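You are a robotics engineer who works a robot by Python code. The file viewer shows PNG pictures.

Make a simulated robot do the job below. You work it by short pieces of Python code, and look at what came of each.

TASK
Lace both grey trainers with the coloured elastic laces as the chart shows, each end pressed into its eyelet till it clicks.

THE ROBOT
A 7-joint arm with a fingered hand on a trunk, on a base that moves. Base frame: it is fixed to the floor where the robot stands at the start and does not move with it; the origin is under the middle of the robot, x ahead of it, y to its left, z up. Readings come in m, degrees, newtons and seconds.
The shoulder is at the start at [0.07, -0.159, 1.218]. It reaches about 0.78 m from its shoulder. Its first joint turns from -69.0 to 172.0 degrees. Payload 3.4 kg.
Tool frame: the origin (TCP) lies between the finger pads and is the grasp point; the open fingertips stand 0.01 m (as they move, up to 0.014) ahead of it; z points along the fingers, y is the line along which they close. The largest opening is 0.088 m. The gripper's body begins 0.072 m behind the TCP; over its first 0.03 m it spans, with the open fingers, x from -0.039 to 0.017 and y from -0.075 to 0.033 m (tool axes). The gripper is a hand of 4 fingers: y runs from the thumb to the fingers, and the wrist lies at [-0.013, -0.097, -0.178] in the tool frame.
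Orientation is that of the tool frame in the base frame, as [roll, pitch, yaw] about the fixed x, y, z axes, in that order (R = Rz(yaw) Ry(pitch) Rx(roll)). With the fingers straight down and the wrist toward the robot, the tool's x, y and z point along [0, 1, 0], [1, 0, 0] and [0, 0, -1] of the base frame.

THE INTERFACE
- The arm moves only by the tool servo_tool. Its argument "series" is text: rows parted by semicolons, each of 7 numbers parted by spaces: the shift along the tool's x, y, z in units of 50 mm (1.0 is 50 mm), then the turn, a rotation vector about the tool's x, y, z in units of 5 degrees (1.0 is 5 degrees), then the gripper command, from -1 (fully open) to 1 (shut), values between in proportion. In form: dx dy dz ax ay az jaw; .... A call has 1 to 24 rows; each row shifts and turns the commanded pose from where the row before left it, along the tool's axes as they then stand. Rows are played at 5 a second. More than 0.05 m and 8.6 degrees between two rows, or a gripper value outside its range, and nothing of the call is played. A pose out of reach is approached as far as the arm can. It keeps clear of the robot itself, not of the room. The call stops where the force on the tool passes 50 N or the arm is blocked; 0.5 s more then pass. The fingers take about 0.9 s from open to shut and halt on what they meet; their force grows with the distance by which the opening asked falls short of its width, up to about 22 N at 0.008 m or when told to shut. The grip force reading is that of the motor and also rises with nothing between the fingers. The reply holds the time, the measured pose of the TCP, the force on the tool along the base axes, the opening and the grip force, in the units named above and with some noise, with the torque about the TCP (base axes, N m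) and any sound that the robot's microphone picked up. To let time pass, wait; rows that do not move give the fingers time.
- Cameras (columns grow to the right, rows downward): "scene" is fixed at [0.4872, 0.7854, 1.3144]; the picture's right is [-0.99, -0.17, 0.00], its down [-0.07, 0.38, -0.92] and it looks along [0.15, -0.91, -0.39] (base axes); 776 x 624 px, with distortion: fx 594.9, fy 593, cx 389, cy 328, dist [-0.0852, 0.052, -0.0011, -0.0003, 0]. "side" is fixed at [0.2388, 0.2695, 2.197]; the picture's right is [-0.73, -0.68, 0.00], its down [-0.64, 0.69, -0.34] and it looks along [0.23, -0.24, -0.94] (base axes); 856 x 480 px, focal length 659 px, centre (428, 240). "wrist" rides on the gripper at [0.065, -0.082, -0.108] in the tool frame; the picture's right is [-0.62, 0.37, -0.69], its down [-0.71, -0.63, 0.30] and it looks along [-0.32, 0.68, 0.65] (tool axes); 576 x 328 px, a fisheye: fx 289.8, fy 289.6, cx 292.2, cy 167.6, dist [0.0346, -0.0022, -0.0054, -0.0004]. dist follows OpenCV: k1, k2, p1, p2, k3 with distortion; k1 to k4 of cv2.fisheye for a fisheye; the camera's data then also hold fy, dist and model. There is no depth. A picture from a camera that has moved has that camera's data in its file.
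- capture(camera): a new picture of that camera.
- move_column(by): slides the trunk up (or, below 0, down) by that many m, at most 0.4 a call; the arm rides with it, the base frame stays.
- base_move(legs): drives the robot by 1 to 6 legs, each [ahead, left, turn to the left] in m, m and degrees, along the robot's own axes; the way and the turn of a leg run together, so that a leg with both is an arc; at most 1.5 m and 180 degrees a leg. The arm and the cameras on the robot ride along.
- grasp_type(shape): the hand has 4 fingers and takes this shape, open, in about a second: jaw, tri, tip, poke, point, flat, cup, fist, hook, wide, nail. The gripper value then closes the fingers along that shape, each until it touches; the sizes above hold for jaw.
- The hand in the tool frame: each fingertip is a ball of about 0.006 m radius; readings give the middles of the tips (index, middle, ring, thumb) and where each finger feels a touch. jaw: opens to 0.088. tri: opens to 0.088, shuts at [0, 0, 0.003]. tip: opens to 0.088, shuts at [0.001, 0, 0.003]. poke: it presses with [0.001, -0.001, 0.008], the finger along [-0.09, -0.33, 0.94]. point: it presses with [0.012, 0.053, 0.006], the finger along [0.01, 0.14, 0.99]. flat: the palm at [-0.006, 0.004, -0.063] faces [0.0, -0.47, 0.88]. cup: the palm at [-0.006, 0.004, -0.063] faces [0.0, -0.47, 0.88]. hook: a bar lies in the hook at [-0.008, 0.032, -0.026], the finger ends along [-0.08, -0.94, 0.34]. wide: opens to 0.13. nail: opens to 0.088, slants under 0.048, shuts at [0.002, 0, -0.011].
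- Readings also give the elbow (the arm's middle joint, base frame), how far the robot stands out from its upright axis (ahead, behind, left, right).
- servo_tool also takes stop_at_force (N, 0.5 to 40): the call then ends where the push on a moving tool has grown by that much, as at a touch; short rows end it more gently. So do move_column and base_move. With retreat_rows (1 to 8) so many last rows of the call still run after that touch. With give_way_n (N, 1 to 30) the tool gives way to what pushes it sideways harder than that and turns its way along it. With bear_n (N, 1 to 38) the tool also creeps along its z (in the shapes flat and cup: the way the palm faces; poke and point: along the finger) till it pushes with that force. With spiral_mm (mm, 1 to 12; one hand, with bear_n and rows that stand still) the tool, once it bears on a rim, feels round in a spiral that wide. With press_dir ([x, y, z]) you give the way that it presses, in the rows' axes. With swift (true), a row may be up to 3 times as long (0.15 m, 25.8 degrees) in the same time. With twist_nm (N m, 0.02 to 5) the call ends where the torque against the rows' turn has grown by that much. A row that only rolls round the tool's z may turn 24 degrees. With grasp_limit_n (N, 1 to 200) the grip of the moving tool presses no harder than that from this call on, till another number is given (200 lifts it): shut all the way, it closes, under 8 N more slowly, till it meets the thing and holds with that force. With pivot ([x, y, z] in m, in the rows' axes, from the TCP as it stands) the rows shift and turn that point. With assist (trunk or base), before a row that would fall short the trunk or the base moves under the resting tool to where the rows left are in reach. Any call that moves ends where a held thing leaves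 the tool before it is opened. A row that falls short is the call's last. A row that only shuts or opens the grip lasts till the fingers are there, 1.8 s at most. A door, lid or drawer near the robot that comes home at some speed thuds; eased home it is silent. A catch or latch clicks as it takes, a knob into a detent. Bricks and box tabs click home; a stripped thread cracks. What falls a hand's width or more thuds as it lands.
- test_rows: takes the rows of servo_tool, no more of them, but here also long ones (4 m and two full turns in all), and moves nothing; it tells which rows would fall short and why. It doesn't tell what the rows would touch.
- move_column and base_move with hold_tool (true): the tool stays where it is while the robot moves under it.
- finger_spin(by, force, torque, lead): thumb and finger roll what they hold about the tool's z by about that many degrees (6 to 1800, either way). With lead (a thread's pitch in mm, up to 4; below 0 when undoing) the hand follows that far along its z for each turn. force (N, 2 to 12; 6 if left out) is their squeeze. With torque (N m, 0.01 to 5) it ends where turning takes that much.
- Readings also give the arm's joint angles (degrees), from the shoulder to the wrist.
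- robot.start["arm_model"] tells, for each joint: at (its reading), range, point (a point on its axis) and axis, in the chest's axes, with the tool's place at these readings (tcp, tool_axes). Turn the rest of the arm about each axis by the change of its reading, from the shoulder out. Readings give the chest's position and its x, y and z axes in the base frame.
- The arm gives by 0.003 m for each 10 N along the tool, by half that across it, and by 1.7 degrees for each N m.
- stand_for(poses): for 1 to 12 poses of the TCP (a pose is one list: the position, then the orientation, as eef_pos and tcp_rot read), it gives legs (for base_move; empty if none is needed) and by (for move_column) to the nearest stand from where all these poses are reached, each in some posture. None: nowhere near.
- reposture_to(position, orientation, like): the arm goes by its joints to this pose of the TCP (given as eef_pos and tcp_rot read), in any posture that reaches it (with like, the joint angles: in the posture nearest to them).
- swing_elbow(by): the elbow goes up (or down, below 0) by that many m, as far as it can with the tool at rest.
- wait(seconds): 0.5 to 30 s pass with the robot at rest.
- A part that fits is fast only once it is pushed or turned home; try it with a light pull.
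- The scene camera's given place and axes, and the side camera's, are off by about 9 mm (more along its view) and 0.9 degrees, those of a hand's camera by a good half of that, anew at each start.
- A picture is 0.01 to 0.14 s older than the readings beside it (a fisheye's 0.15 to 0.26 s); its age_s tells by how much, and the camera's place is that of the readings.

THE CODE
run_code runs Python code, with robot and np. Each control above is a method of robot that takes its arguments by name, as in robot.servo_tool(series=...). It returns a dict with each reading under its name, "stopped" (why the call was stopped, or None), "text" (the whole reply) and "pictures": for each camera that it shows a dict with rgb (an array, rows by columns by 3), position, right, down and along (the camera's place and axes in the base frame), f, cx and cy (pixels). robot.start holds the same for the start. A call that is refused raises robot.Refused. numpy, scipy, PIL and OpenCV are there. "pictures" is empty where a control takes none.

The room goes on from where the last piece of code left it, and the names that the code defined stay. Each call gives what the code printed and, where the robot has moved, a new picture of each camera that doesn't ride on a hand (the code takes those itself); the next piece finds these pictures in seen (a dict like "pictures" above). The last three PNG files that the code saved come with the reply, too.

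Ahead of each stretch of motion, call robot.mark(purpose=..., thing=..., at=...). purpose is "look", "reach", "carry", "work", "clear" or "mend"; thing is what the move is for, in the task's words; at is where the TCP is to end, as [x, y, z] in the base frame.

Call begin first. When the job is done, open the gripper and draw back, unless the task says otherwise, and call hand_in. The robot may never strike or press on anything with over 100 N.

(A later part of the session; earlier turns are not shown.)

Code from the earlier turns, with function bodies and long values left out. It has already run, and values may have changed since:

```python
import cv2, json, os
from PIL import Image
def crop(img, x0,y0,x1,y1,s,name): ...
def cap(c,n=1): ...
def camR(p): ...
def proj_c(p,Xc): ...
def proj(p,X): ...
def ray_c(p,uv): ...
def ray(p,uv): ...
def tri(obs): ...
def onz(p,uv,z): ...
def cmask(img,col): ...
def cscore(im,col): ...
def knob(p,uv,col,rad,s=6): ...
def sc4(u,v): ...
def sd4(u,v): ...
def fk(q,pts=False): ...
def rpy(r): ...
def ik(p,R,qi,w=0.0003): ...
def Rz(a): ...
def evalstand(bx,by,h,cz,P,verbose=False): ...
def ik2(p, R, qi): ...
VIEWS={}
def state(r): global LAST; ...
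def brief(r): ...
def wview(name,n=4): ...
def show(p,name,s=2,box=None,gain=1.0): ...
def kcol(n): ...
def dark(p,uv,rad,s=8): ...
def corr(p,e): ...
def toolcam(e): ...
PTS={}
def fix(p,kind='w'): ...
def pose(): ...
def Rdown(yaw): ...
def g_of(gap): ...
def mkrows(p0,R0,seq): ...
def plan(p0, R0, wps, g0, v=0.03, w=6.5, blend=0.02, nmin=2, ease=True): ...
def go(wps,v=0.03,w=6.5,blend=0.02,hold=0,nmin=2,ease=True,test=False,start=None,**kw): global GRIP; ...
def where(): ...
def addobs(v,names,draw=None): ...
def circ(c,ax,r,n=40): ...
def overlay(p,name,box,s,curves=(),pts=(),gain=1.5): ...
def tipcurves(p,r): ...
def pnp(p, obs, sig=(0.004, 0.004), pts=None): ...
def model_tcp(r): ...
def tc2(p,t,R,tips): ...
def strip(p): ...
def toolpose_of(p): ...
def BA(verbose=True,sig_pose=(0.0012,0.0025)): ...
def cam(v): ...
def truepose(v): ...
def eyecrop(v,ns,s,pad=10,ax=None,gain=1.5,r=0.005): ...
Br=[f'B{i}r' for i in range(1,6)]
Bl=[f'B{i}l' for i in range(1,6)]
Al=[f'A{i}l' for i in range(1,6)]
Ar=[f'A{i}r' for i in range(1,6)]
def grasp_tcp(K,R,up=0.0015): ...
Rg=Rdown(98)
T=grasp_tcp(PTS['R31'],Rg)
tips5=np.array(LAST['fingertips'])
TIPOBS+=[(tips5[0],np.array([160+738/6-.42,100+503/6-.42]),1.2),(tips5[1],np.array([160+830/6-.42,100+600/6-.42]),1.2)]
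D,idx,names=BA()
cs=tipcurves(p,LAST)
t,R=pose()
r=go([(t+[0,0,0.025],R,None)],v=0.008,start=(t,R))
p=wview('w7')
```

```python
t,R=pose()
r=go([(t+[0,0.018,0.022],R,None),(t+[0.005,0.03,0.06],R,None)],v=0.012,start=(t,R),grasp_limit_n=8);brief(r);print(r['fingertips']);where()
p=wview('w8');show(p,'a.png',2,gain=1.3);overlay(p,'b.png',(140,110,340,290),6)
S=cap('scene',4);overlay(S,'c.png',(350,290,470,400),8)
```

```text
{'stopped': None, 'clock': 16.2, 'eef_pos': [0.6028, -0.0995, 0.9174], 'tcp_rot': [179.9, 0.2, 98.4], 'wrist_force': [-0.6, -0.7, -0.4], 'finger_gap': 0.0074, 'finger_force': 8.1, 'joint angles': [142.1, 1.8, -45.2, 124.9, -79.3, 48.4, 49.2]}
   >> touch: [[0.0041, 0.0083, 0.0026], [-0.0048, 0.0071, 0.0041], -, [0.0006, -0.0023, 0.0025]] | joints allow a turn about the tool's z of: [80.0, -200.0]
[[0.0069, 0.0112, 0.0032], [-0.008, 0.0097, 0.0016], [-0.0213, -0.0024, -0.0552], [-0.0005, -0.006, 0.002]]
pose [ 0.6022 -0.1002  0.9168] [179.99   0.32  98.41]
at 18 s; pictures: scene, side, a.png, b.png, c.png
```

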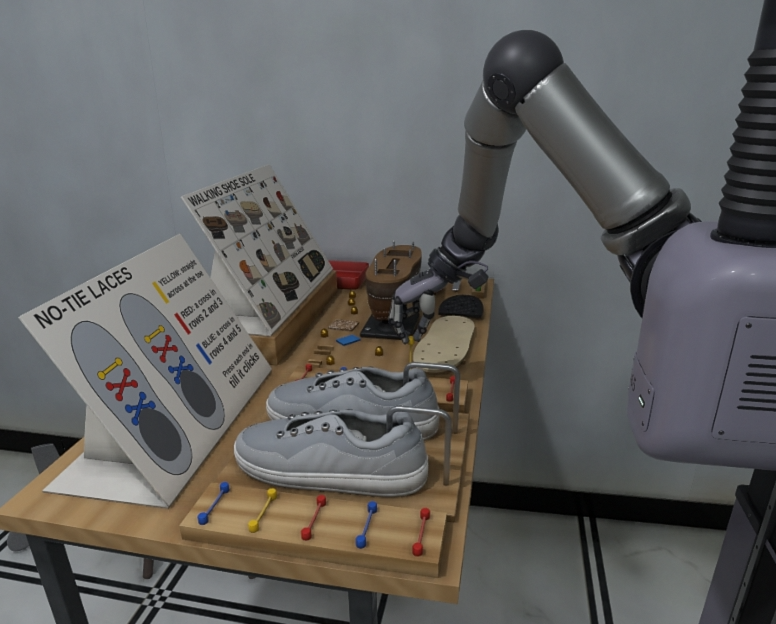

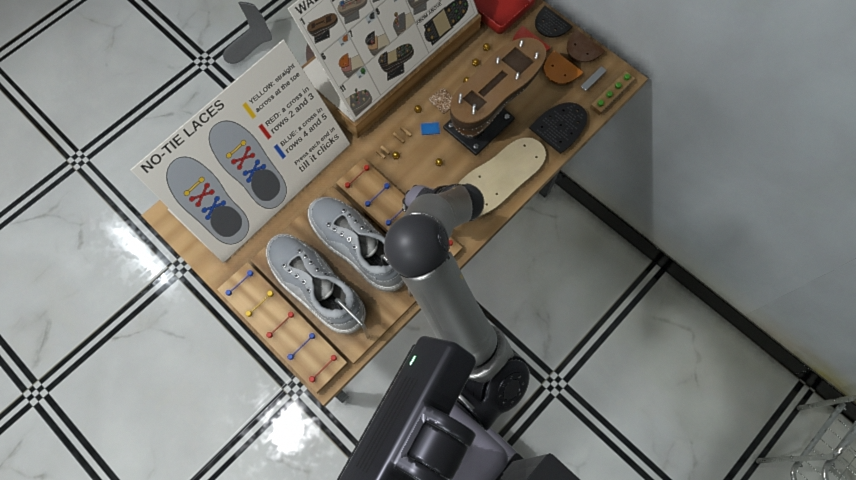

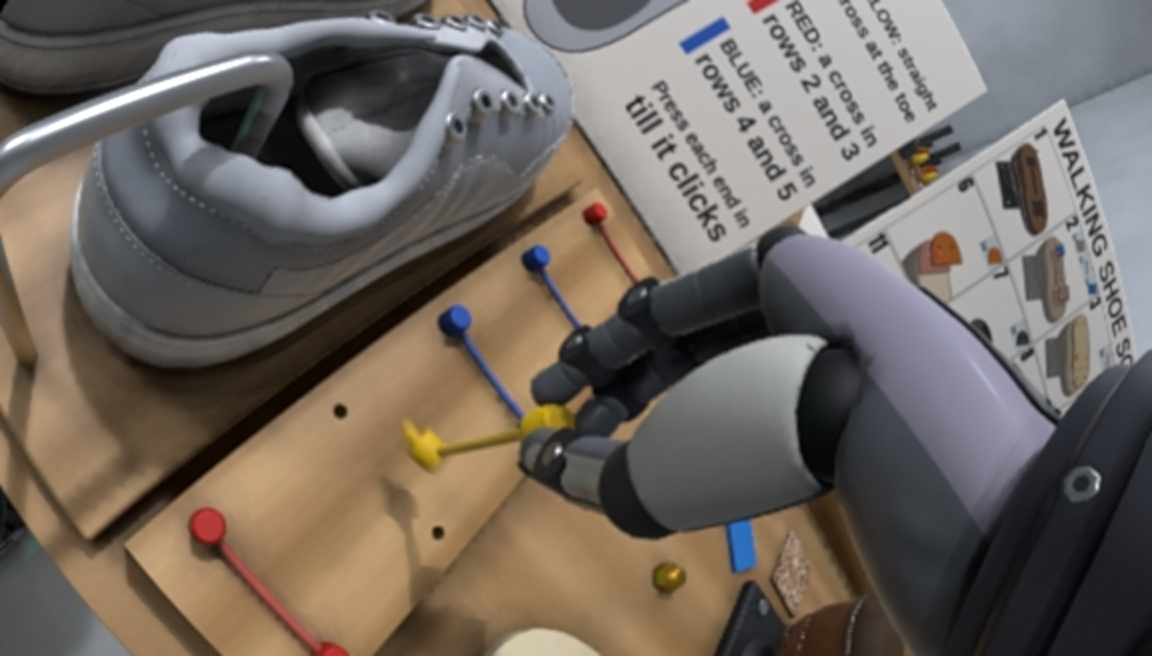

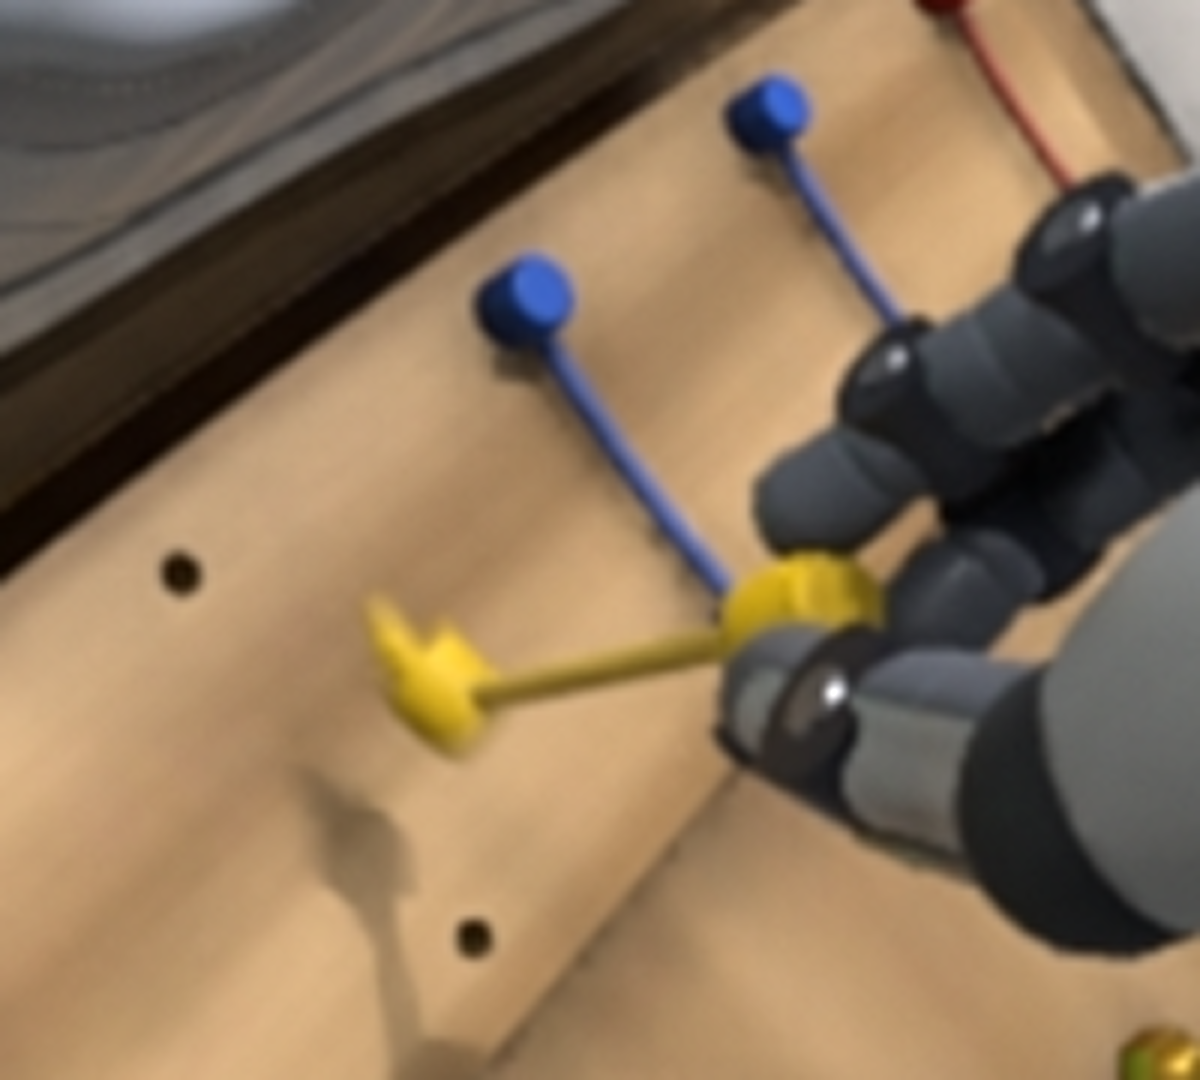

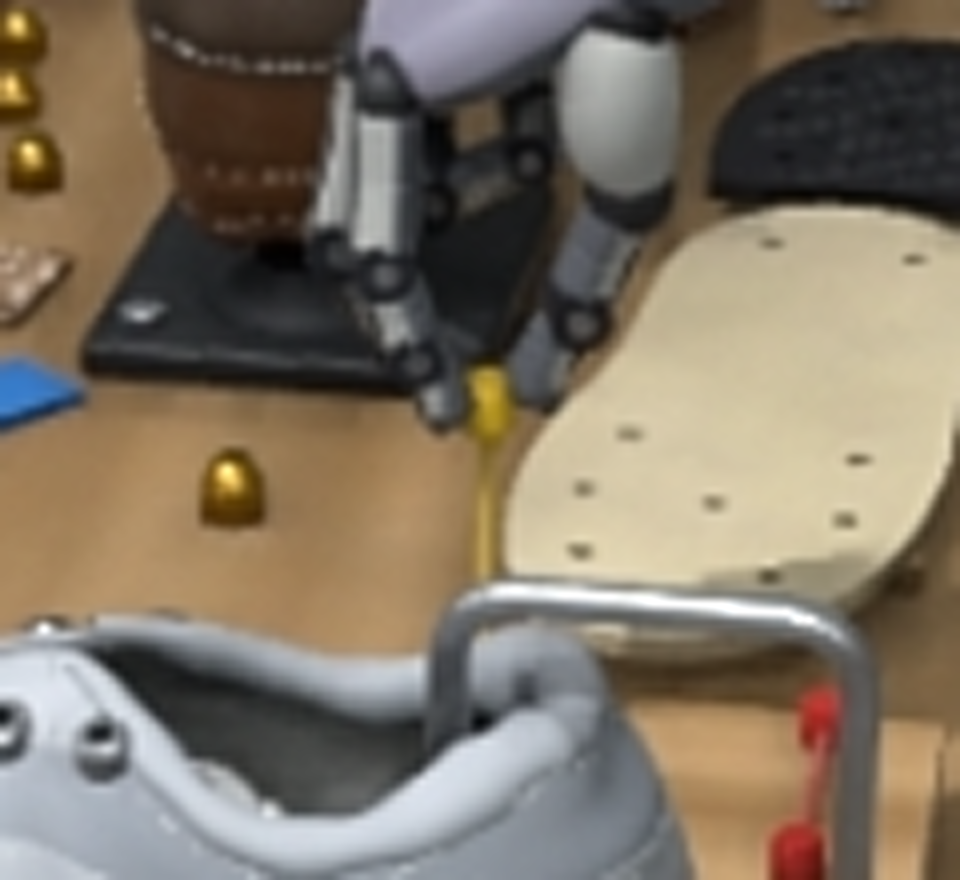

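```python
ims=[];HS=[]
for i in range(8):
    r=robot.capture(camera='wrist');p=dict(r['pictures']['wrist']);p['avg']=p['rgb'].astype(np.float32);HS.append(p)
    print(r['text'],r['taken'],p['age_s'])
    ims.append(overlay(p,None,(185,190,300,250),6,gain=1.3))
Image.fromarray(np.vstack([np.hstack(ims[2*i:2*i+2]) for i in range(4)])).save('a.png')
```

```text
taken  0.202
taken  0.202
taken  0.202
taken  0.202
taken  0.202
taken  0.202
taken  0.202
taken  0.202
at 18 s; pictures: a.png
```

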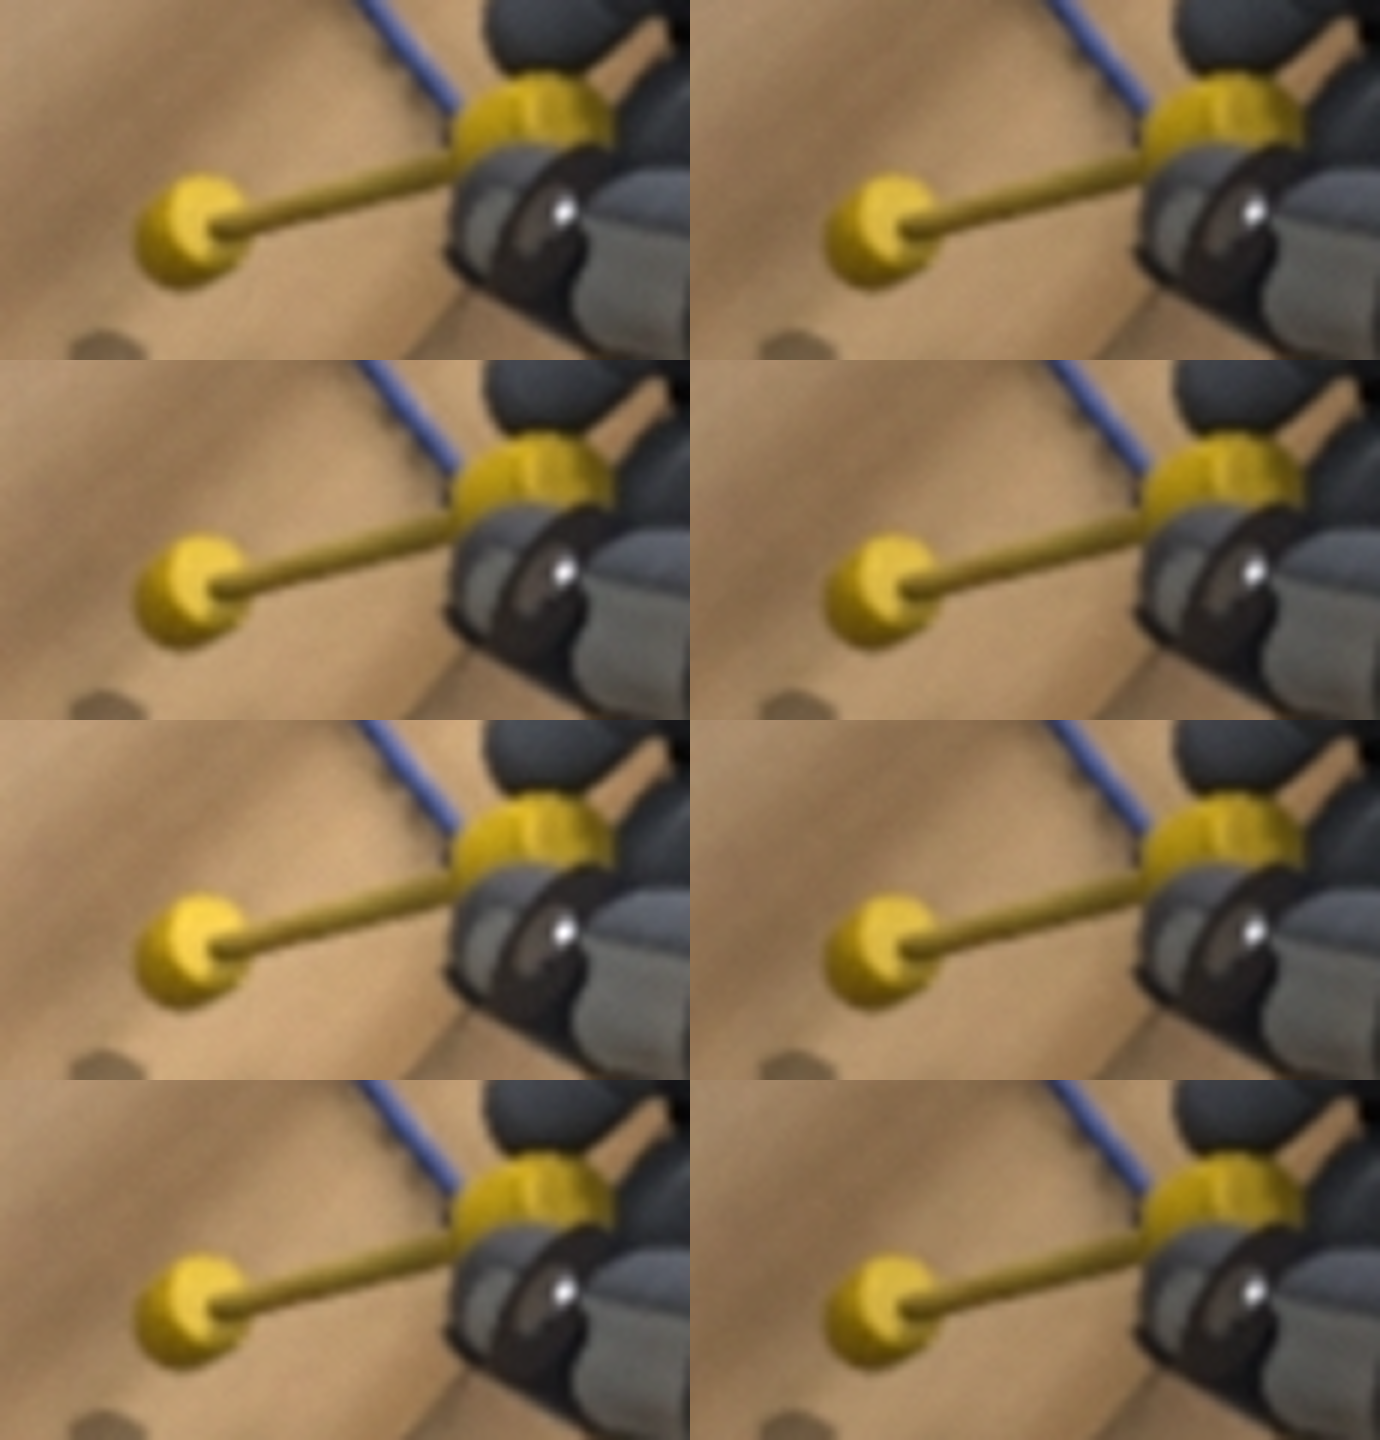

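```python
r=state(robot.wait(seconds=1.0));brief(r);print(r['fingertips'])
p=wview('w9');addobs('w9',['R00','R10','R20','R40','B2r','B3r','B4r','B5r'],'c.png')
p=cam('w9');t,R=pose()
k=knob(p,(217,228),'y',8);print(k)
Kh=t+R@np.array([0,0.003,0.0045])
d=ray(p,k[0])[0];o=p['position']
s=np.linalg.lstsq(d[:2,None],(Kh-o)[:2],rcond=None)[0][0];X=o+s*d;print('held',Kh,'hang',X,X-Kh)
cs=[circ(Kh+[0,0,0.005],[0,0,1],0.0055),circ(Kh-[0,0,0.005],[0,0,1],0.006),circ(X+[0,0,0.005],[0,0,1],0.0055),circ(X-[0,0,0.005],[0,0,1],0.006)]
Image.fromarray(np.vstack([overlay(p,None,(190,180,310,250),10),overlay(p,None,(190,180,310,250),10,cs)])).save('a.png')
```

```text
{'stopped': None, 'clock': 19.2, 'eef_pos': [0.603, -0.0997, 0.9173], 'tcp_rot': [179.9, 0.2, 98.4], 'wrist_force': [-0.3, 0.1, 0.3], 'finger_gap': 0.0065, 'finger_force': 7.4, 'joint angles': [142.1, 1.8, -45.2, 124.9, -79.2, 48.5, 49.2]}
   >> mean force: [0.23, -0.04, -0.13] | touch: [[0.0052, 0.0082, 0.0028], [-0.0041, 0.0075, 0.004], -, [0.0012, -0.0027, 0.0019]]
[[0.0082, 0.011, 0.0041], [-0.0073, 0.009, 0.0023], [-0.0213, -0.0024, -0.0552], [-0.0005, -0.006, 0.002]]
R00 [0.  1.3]; R10 [0.2 1.4]; R20 [0.2 1.7]; R40 [0.3 2.1]; B2r [0.4 1.6]; B3r [0.3 1.7]; B4r [0.3 1.7]; B5r [0.3 1.8]; 
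(array([216.4904, 228.3137]), np.float64(9.27))
held [ 0.6051 -0.0997  0.9122] hang [ 0.6057 -0.0987  0.847 ] [ 0.0005  0.001  -0.0652]
at 20 s; pictures: scene, side, c.png, a.png
```

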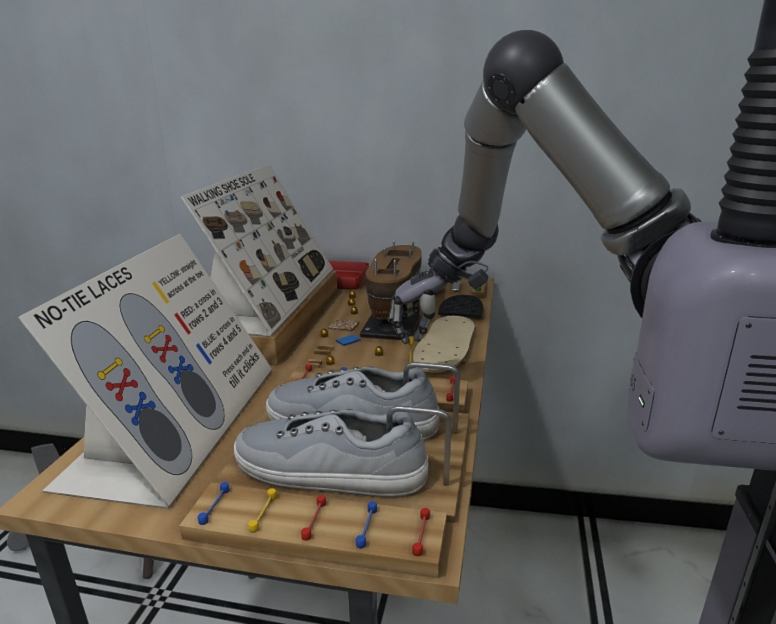

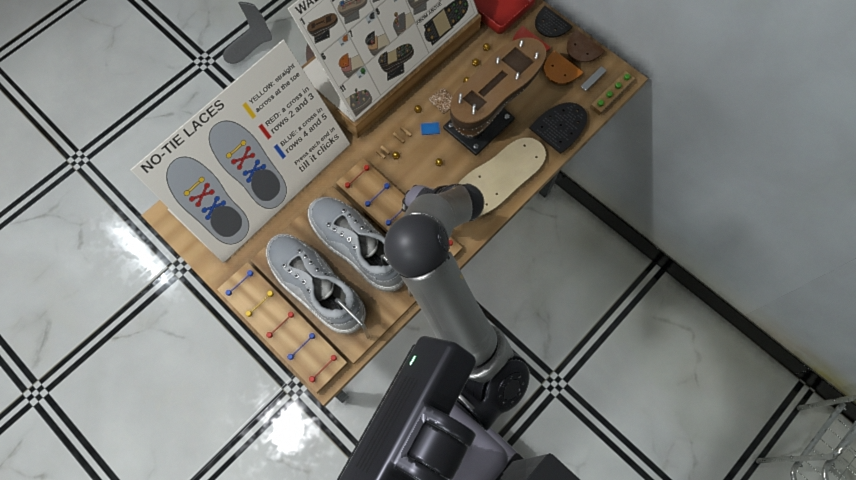

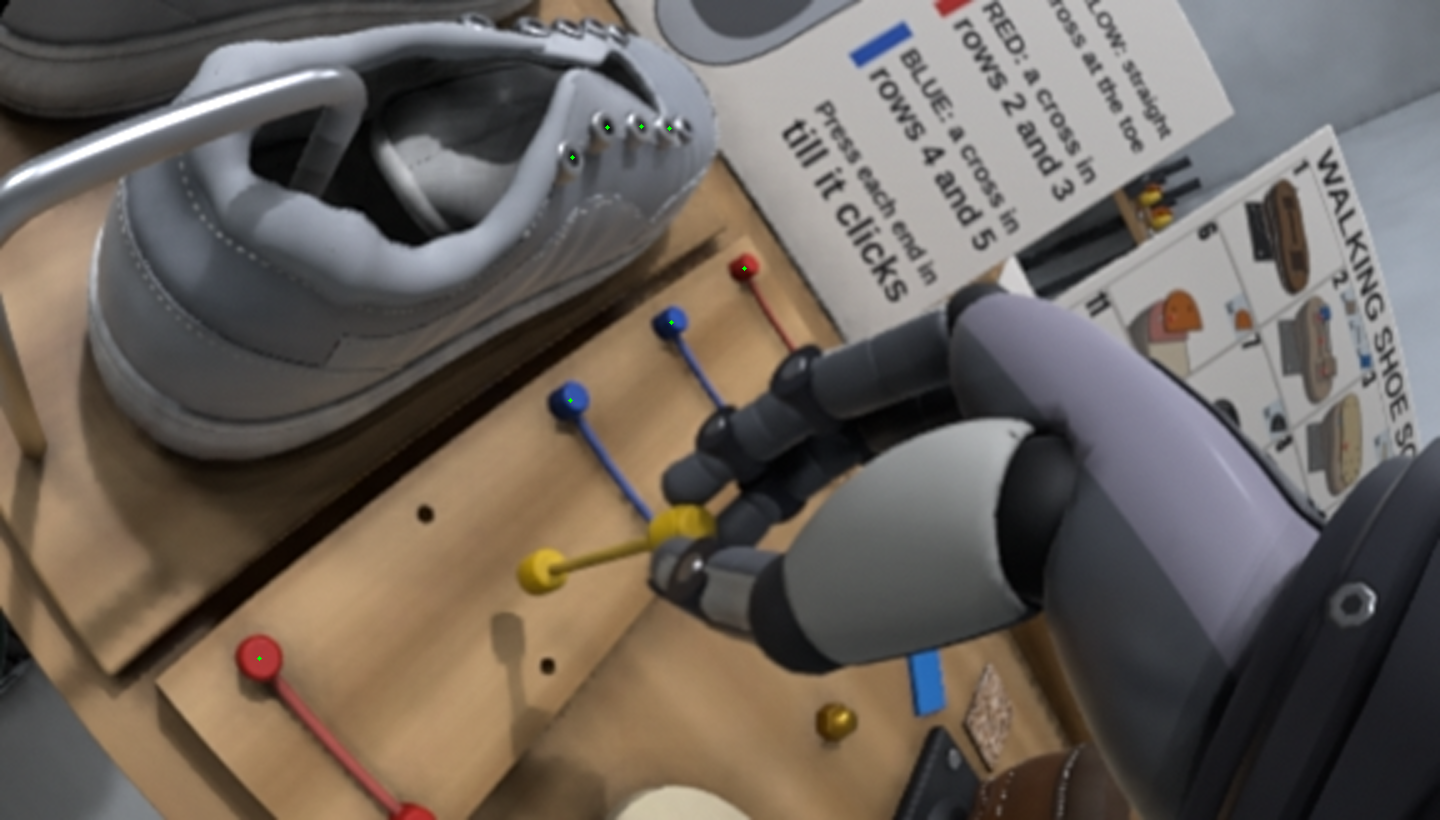

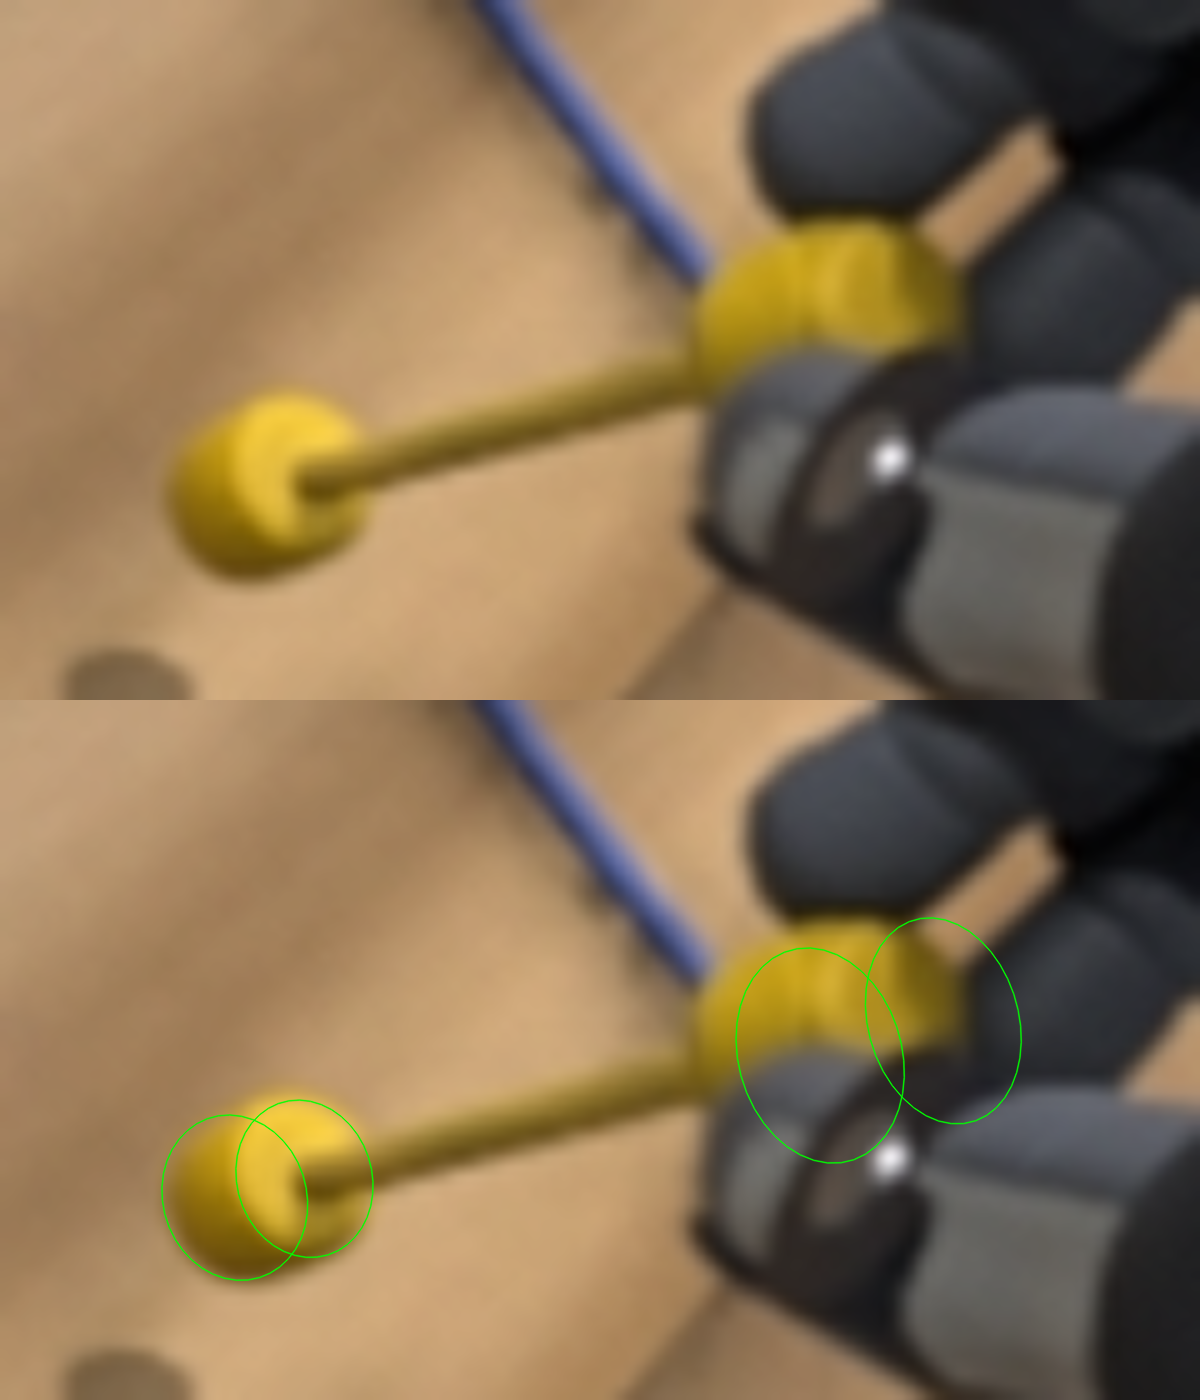

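```python
seq=[VIEWS['w6'],VIEWS['w7'],VIEWS['w8'],HS[0],VIEWS['w9']]
ims=[overlay(p,None,(250,175,310,235),8,gain=1.5) for p in seq]
for im in ims:
    for x in range(0,480,80): cv2.line(im,(x,0),(x,479),(0,255,0),1)
    for y in range(0,480,80): cv2.line(im,(0,y),(479,y),(0,255,0),1)
ims.append(ims[0]*0)
Image.fromarray(np.vstack([np.hstack(ims[:3]),np.hstack(ims[3:])])).save('a.png')
for p in seq:
    im=cv2.resize(p['avg'][195:225,255:295],None,fx=8,fy=8,interpolation=cv2.INTER_CUBIC);m=cscore(im,'y')>0.25
    row=m[int((210.5-195)*8)];xs=np.nonzero(row)[0];col=np.nonzero(m[:,int((275-255)*8)])[0]
    print(255+xs.min()/8,255+xs.max()/8,195+col.min()/8)
```

```text
262.75 290.25 199.5
261.875 287.25 200.625
261.75 285.875 201.625
261.875 285.875 201.625
260.625 285.0 201.5
at 20 s; pictures: a.png
```

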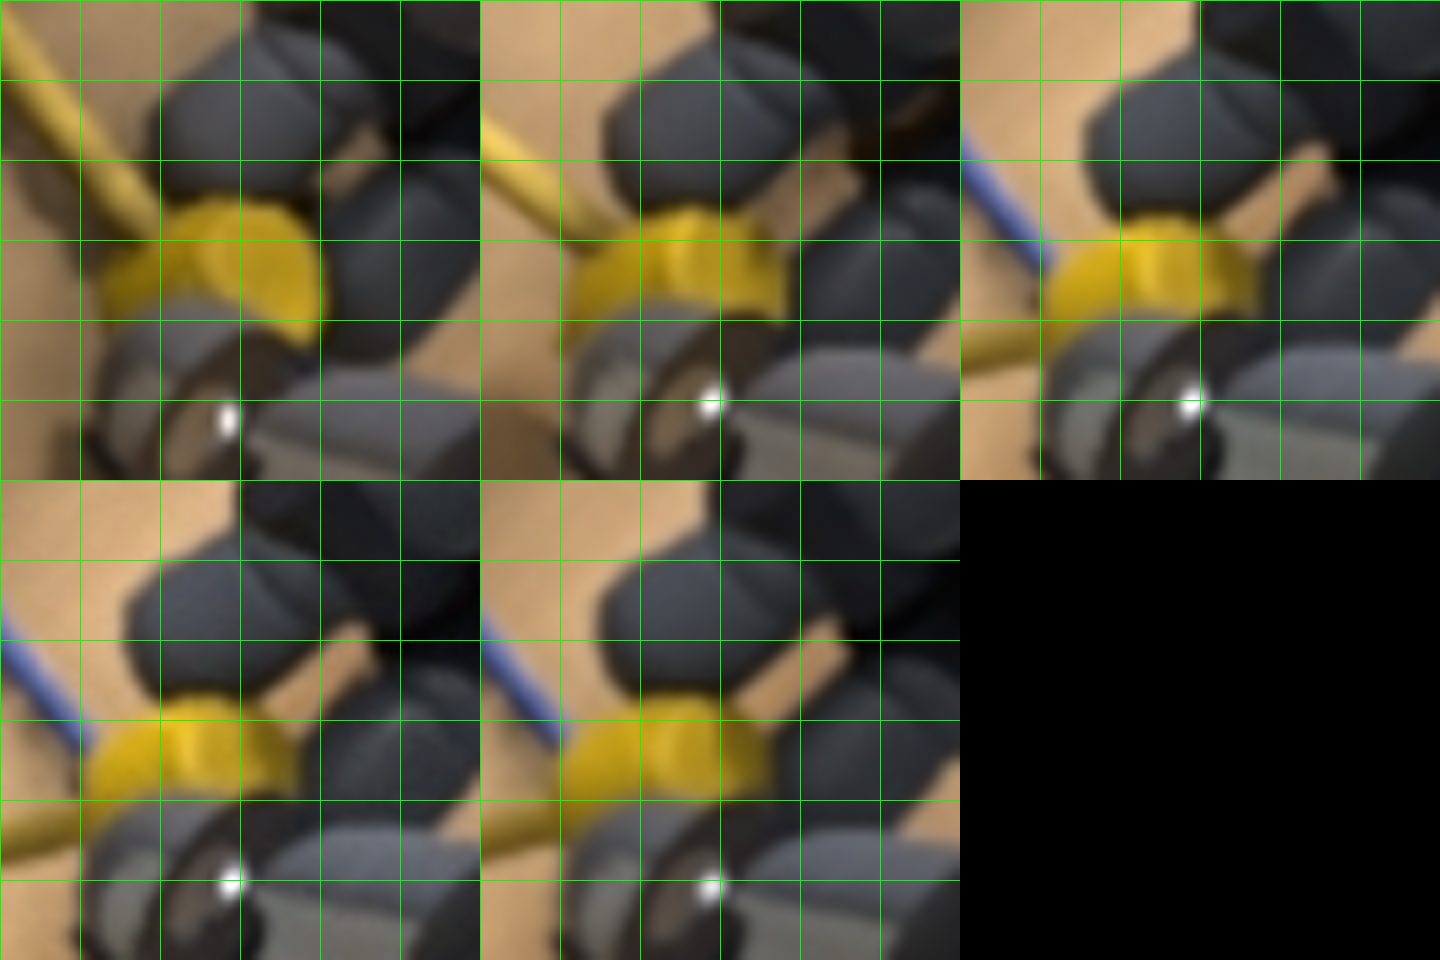

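```python
D,idx,names=BA(False)
t,R=truepose('w9');E=PTS['B1l'];print(E,t)
off=np.array([0.003,0.0005,-0.068]) # hanging knob centre from TCP
Th=E+[0,0,0.026]-off
robot.mark(purpose='carry',thing='yellow lace',at=Th.tolist())
r=go([([0.63,-0.09,0.975],R,None),([0.725,-0.03,0.99],R,None),(Th,R,None)],v=0.022,start=(t,R),blend=0.04,grasp_limit_n=5);brief(r);print(r['fingertips']);where();print(Th)
p=wview('w10',2);show(p,'a.png',2,gain=1.2)
```

```text
[0.7422 0.0348 0.8813] [ 0.6028 -0.0992  0.9169]
{'stopped': None, 'clock': 23.3, 'eef_pos': [0.7389, 0.0331, 0.9766], 'tcp_rot': [179.9, 0.2, 98.4], 'wrist_force': [-0.1, 0.1, 1.0], 'finger_gap': 0.0066, 'finger_force': 3.4, 'joint angles': [146.7, -11.4, -22.1, 107.9, -96.1, 29.6, 93.0]}
   >> touch: [[0.006, 0.0083, 0.0042], [-0.0024, 0.007, 0.0031], -, [0.0009, -0.0029, 0.0034]] | joints allow a turn about the tool's z of: [10.0, -140.0]
[[0.0073, 0.0109, 0.0033], [-0.0073, 0.009, 0.0023], [-0.0211, -0.0036, -0.0525], [0.0012, -0.008, 0.003]]
pose [0.7389 0.0332 0.9756] [180.     0.23  98.36]
[0.7392 0.0343 0.9753]
at 24 s; pictures: scene, side, a.png
```

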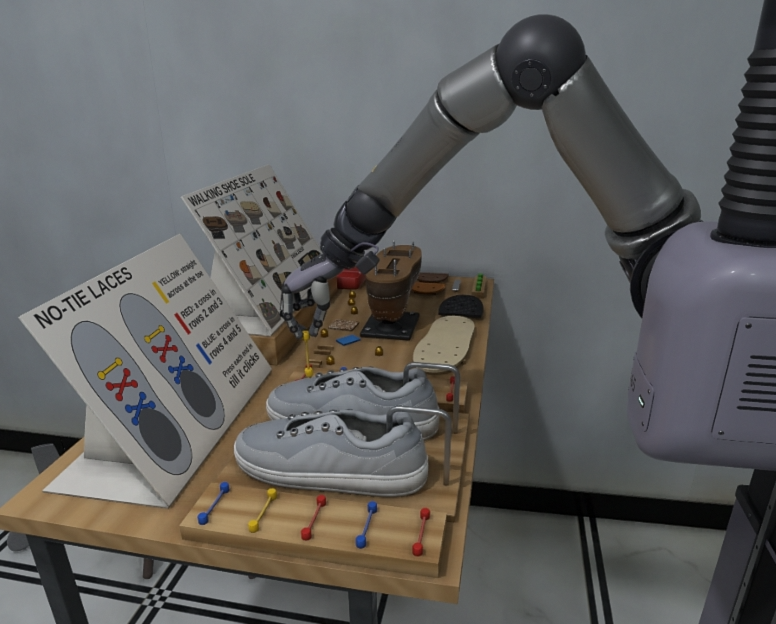

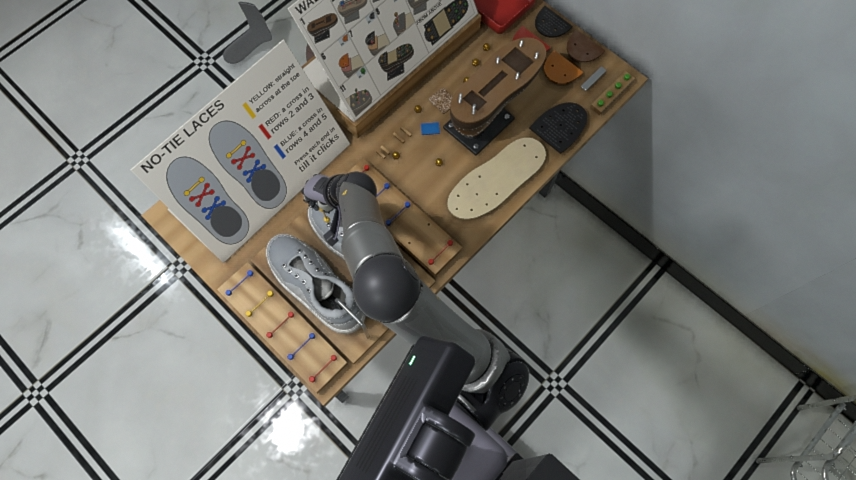

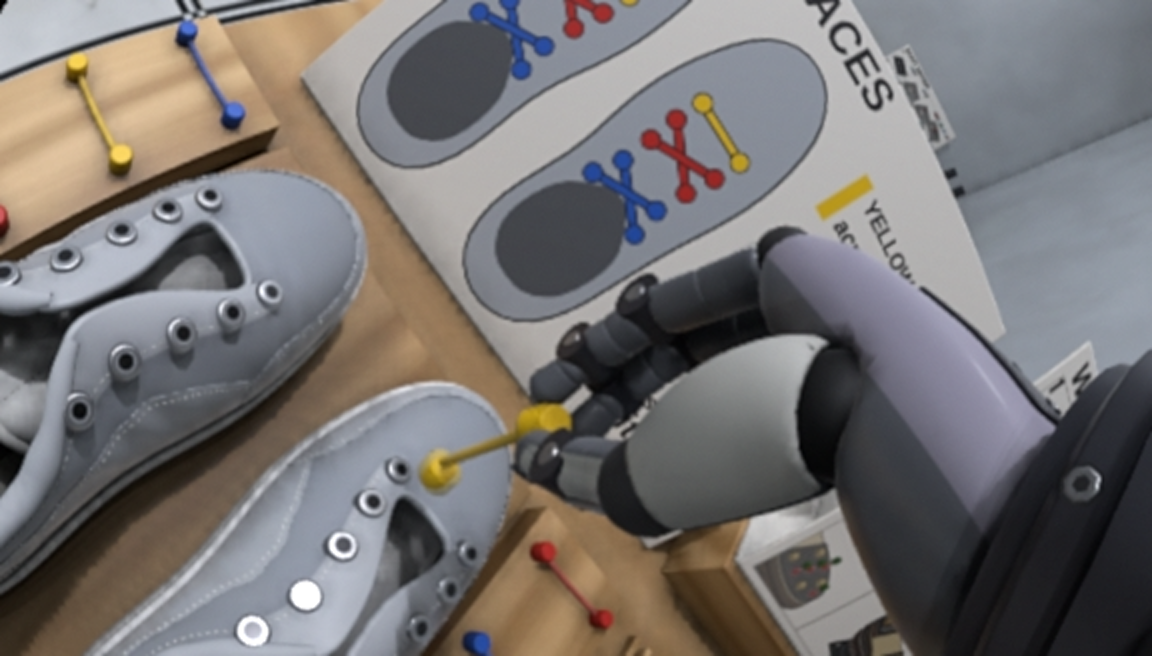

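```python
p=wview('w10',6);p=cam('w10');S10=cap('scene',6)
cs=[circ(PTS[n],[0,0,1],0.005) for n in Al+Ar+Bl+Br]
overlay(p,'a.png',(110,190,300,328),7,gain=1.1)
overlay(p,'b.png',(0,80,300,328),4.5,cs,gain=1.1)
overlay(S10,'c.png',(280,315,350,400),12,gain=1.4)
```

```text
at 25 s; pictures: a.png, b.png, c.png
```

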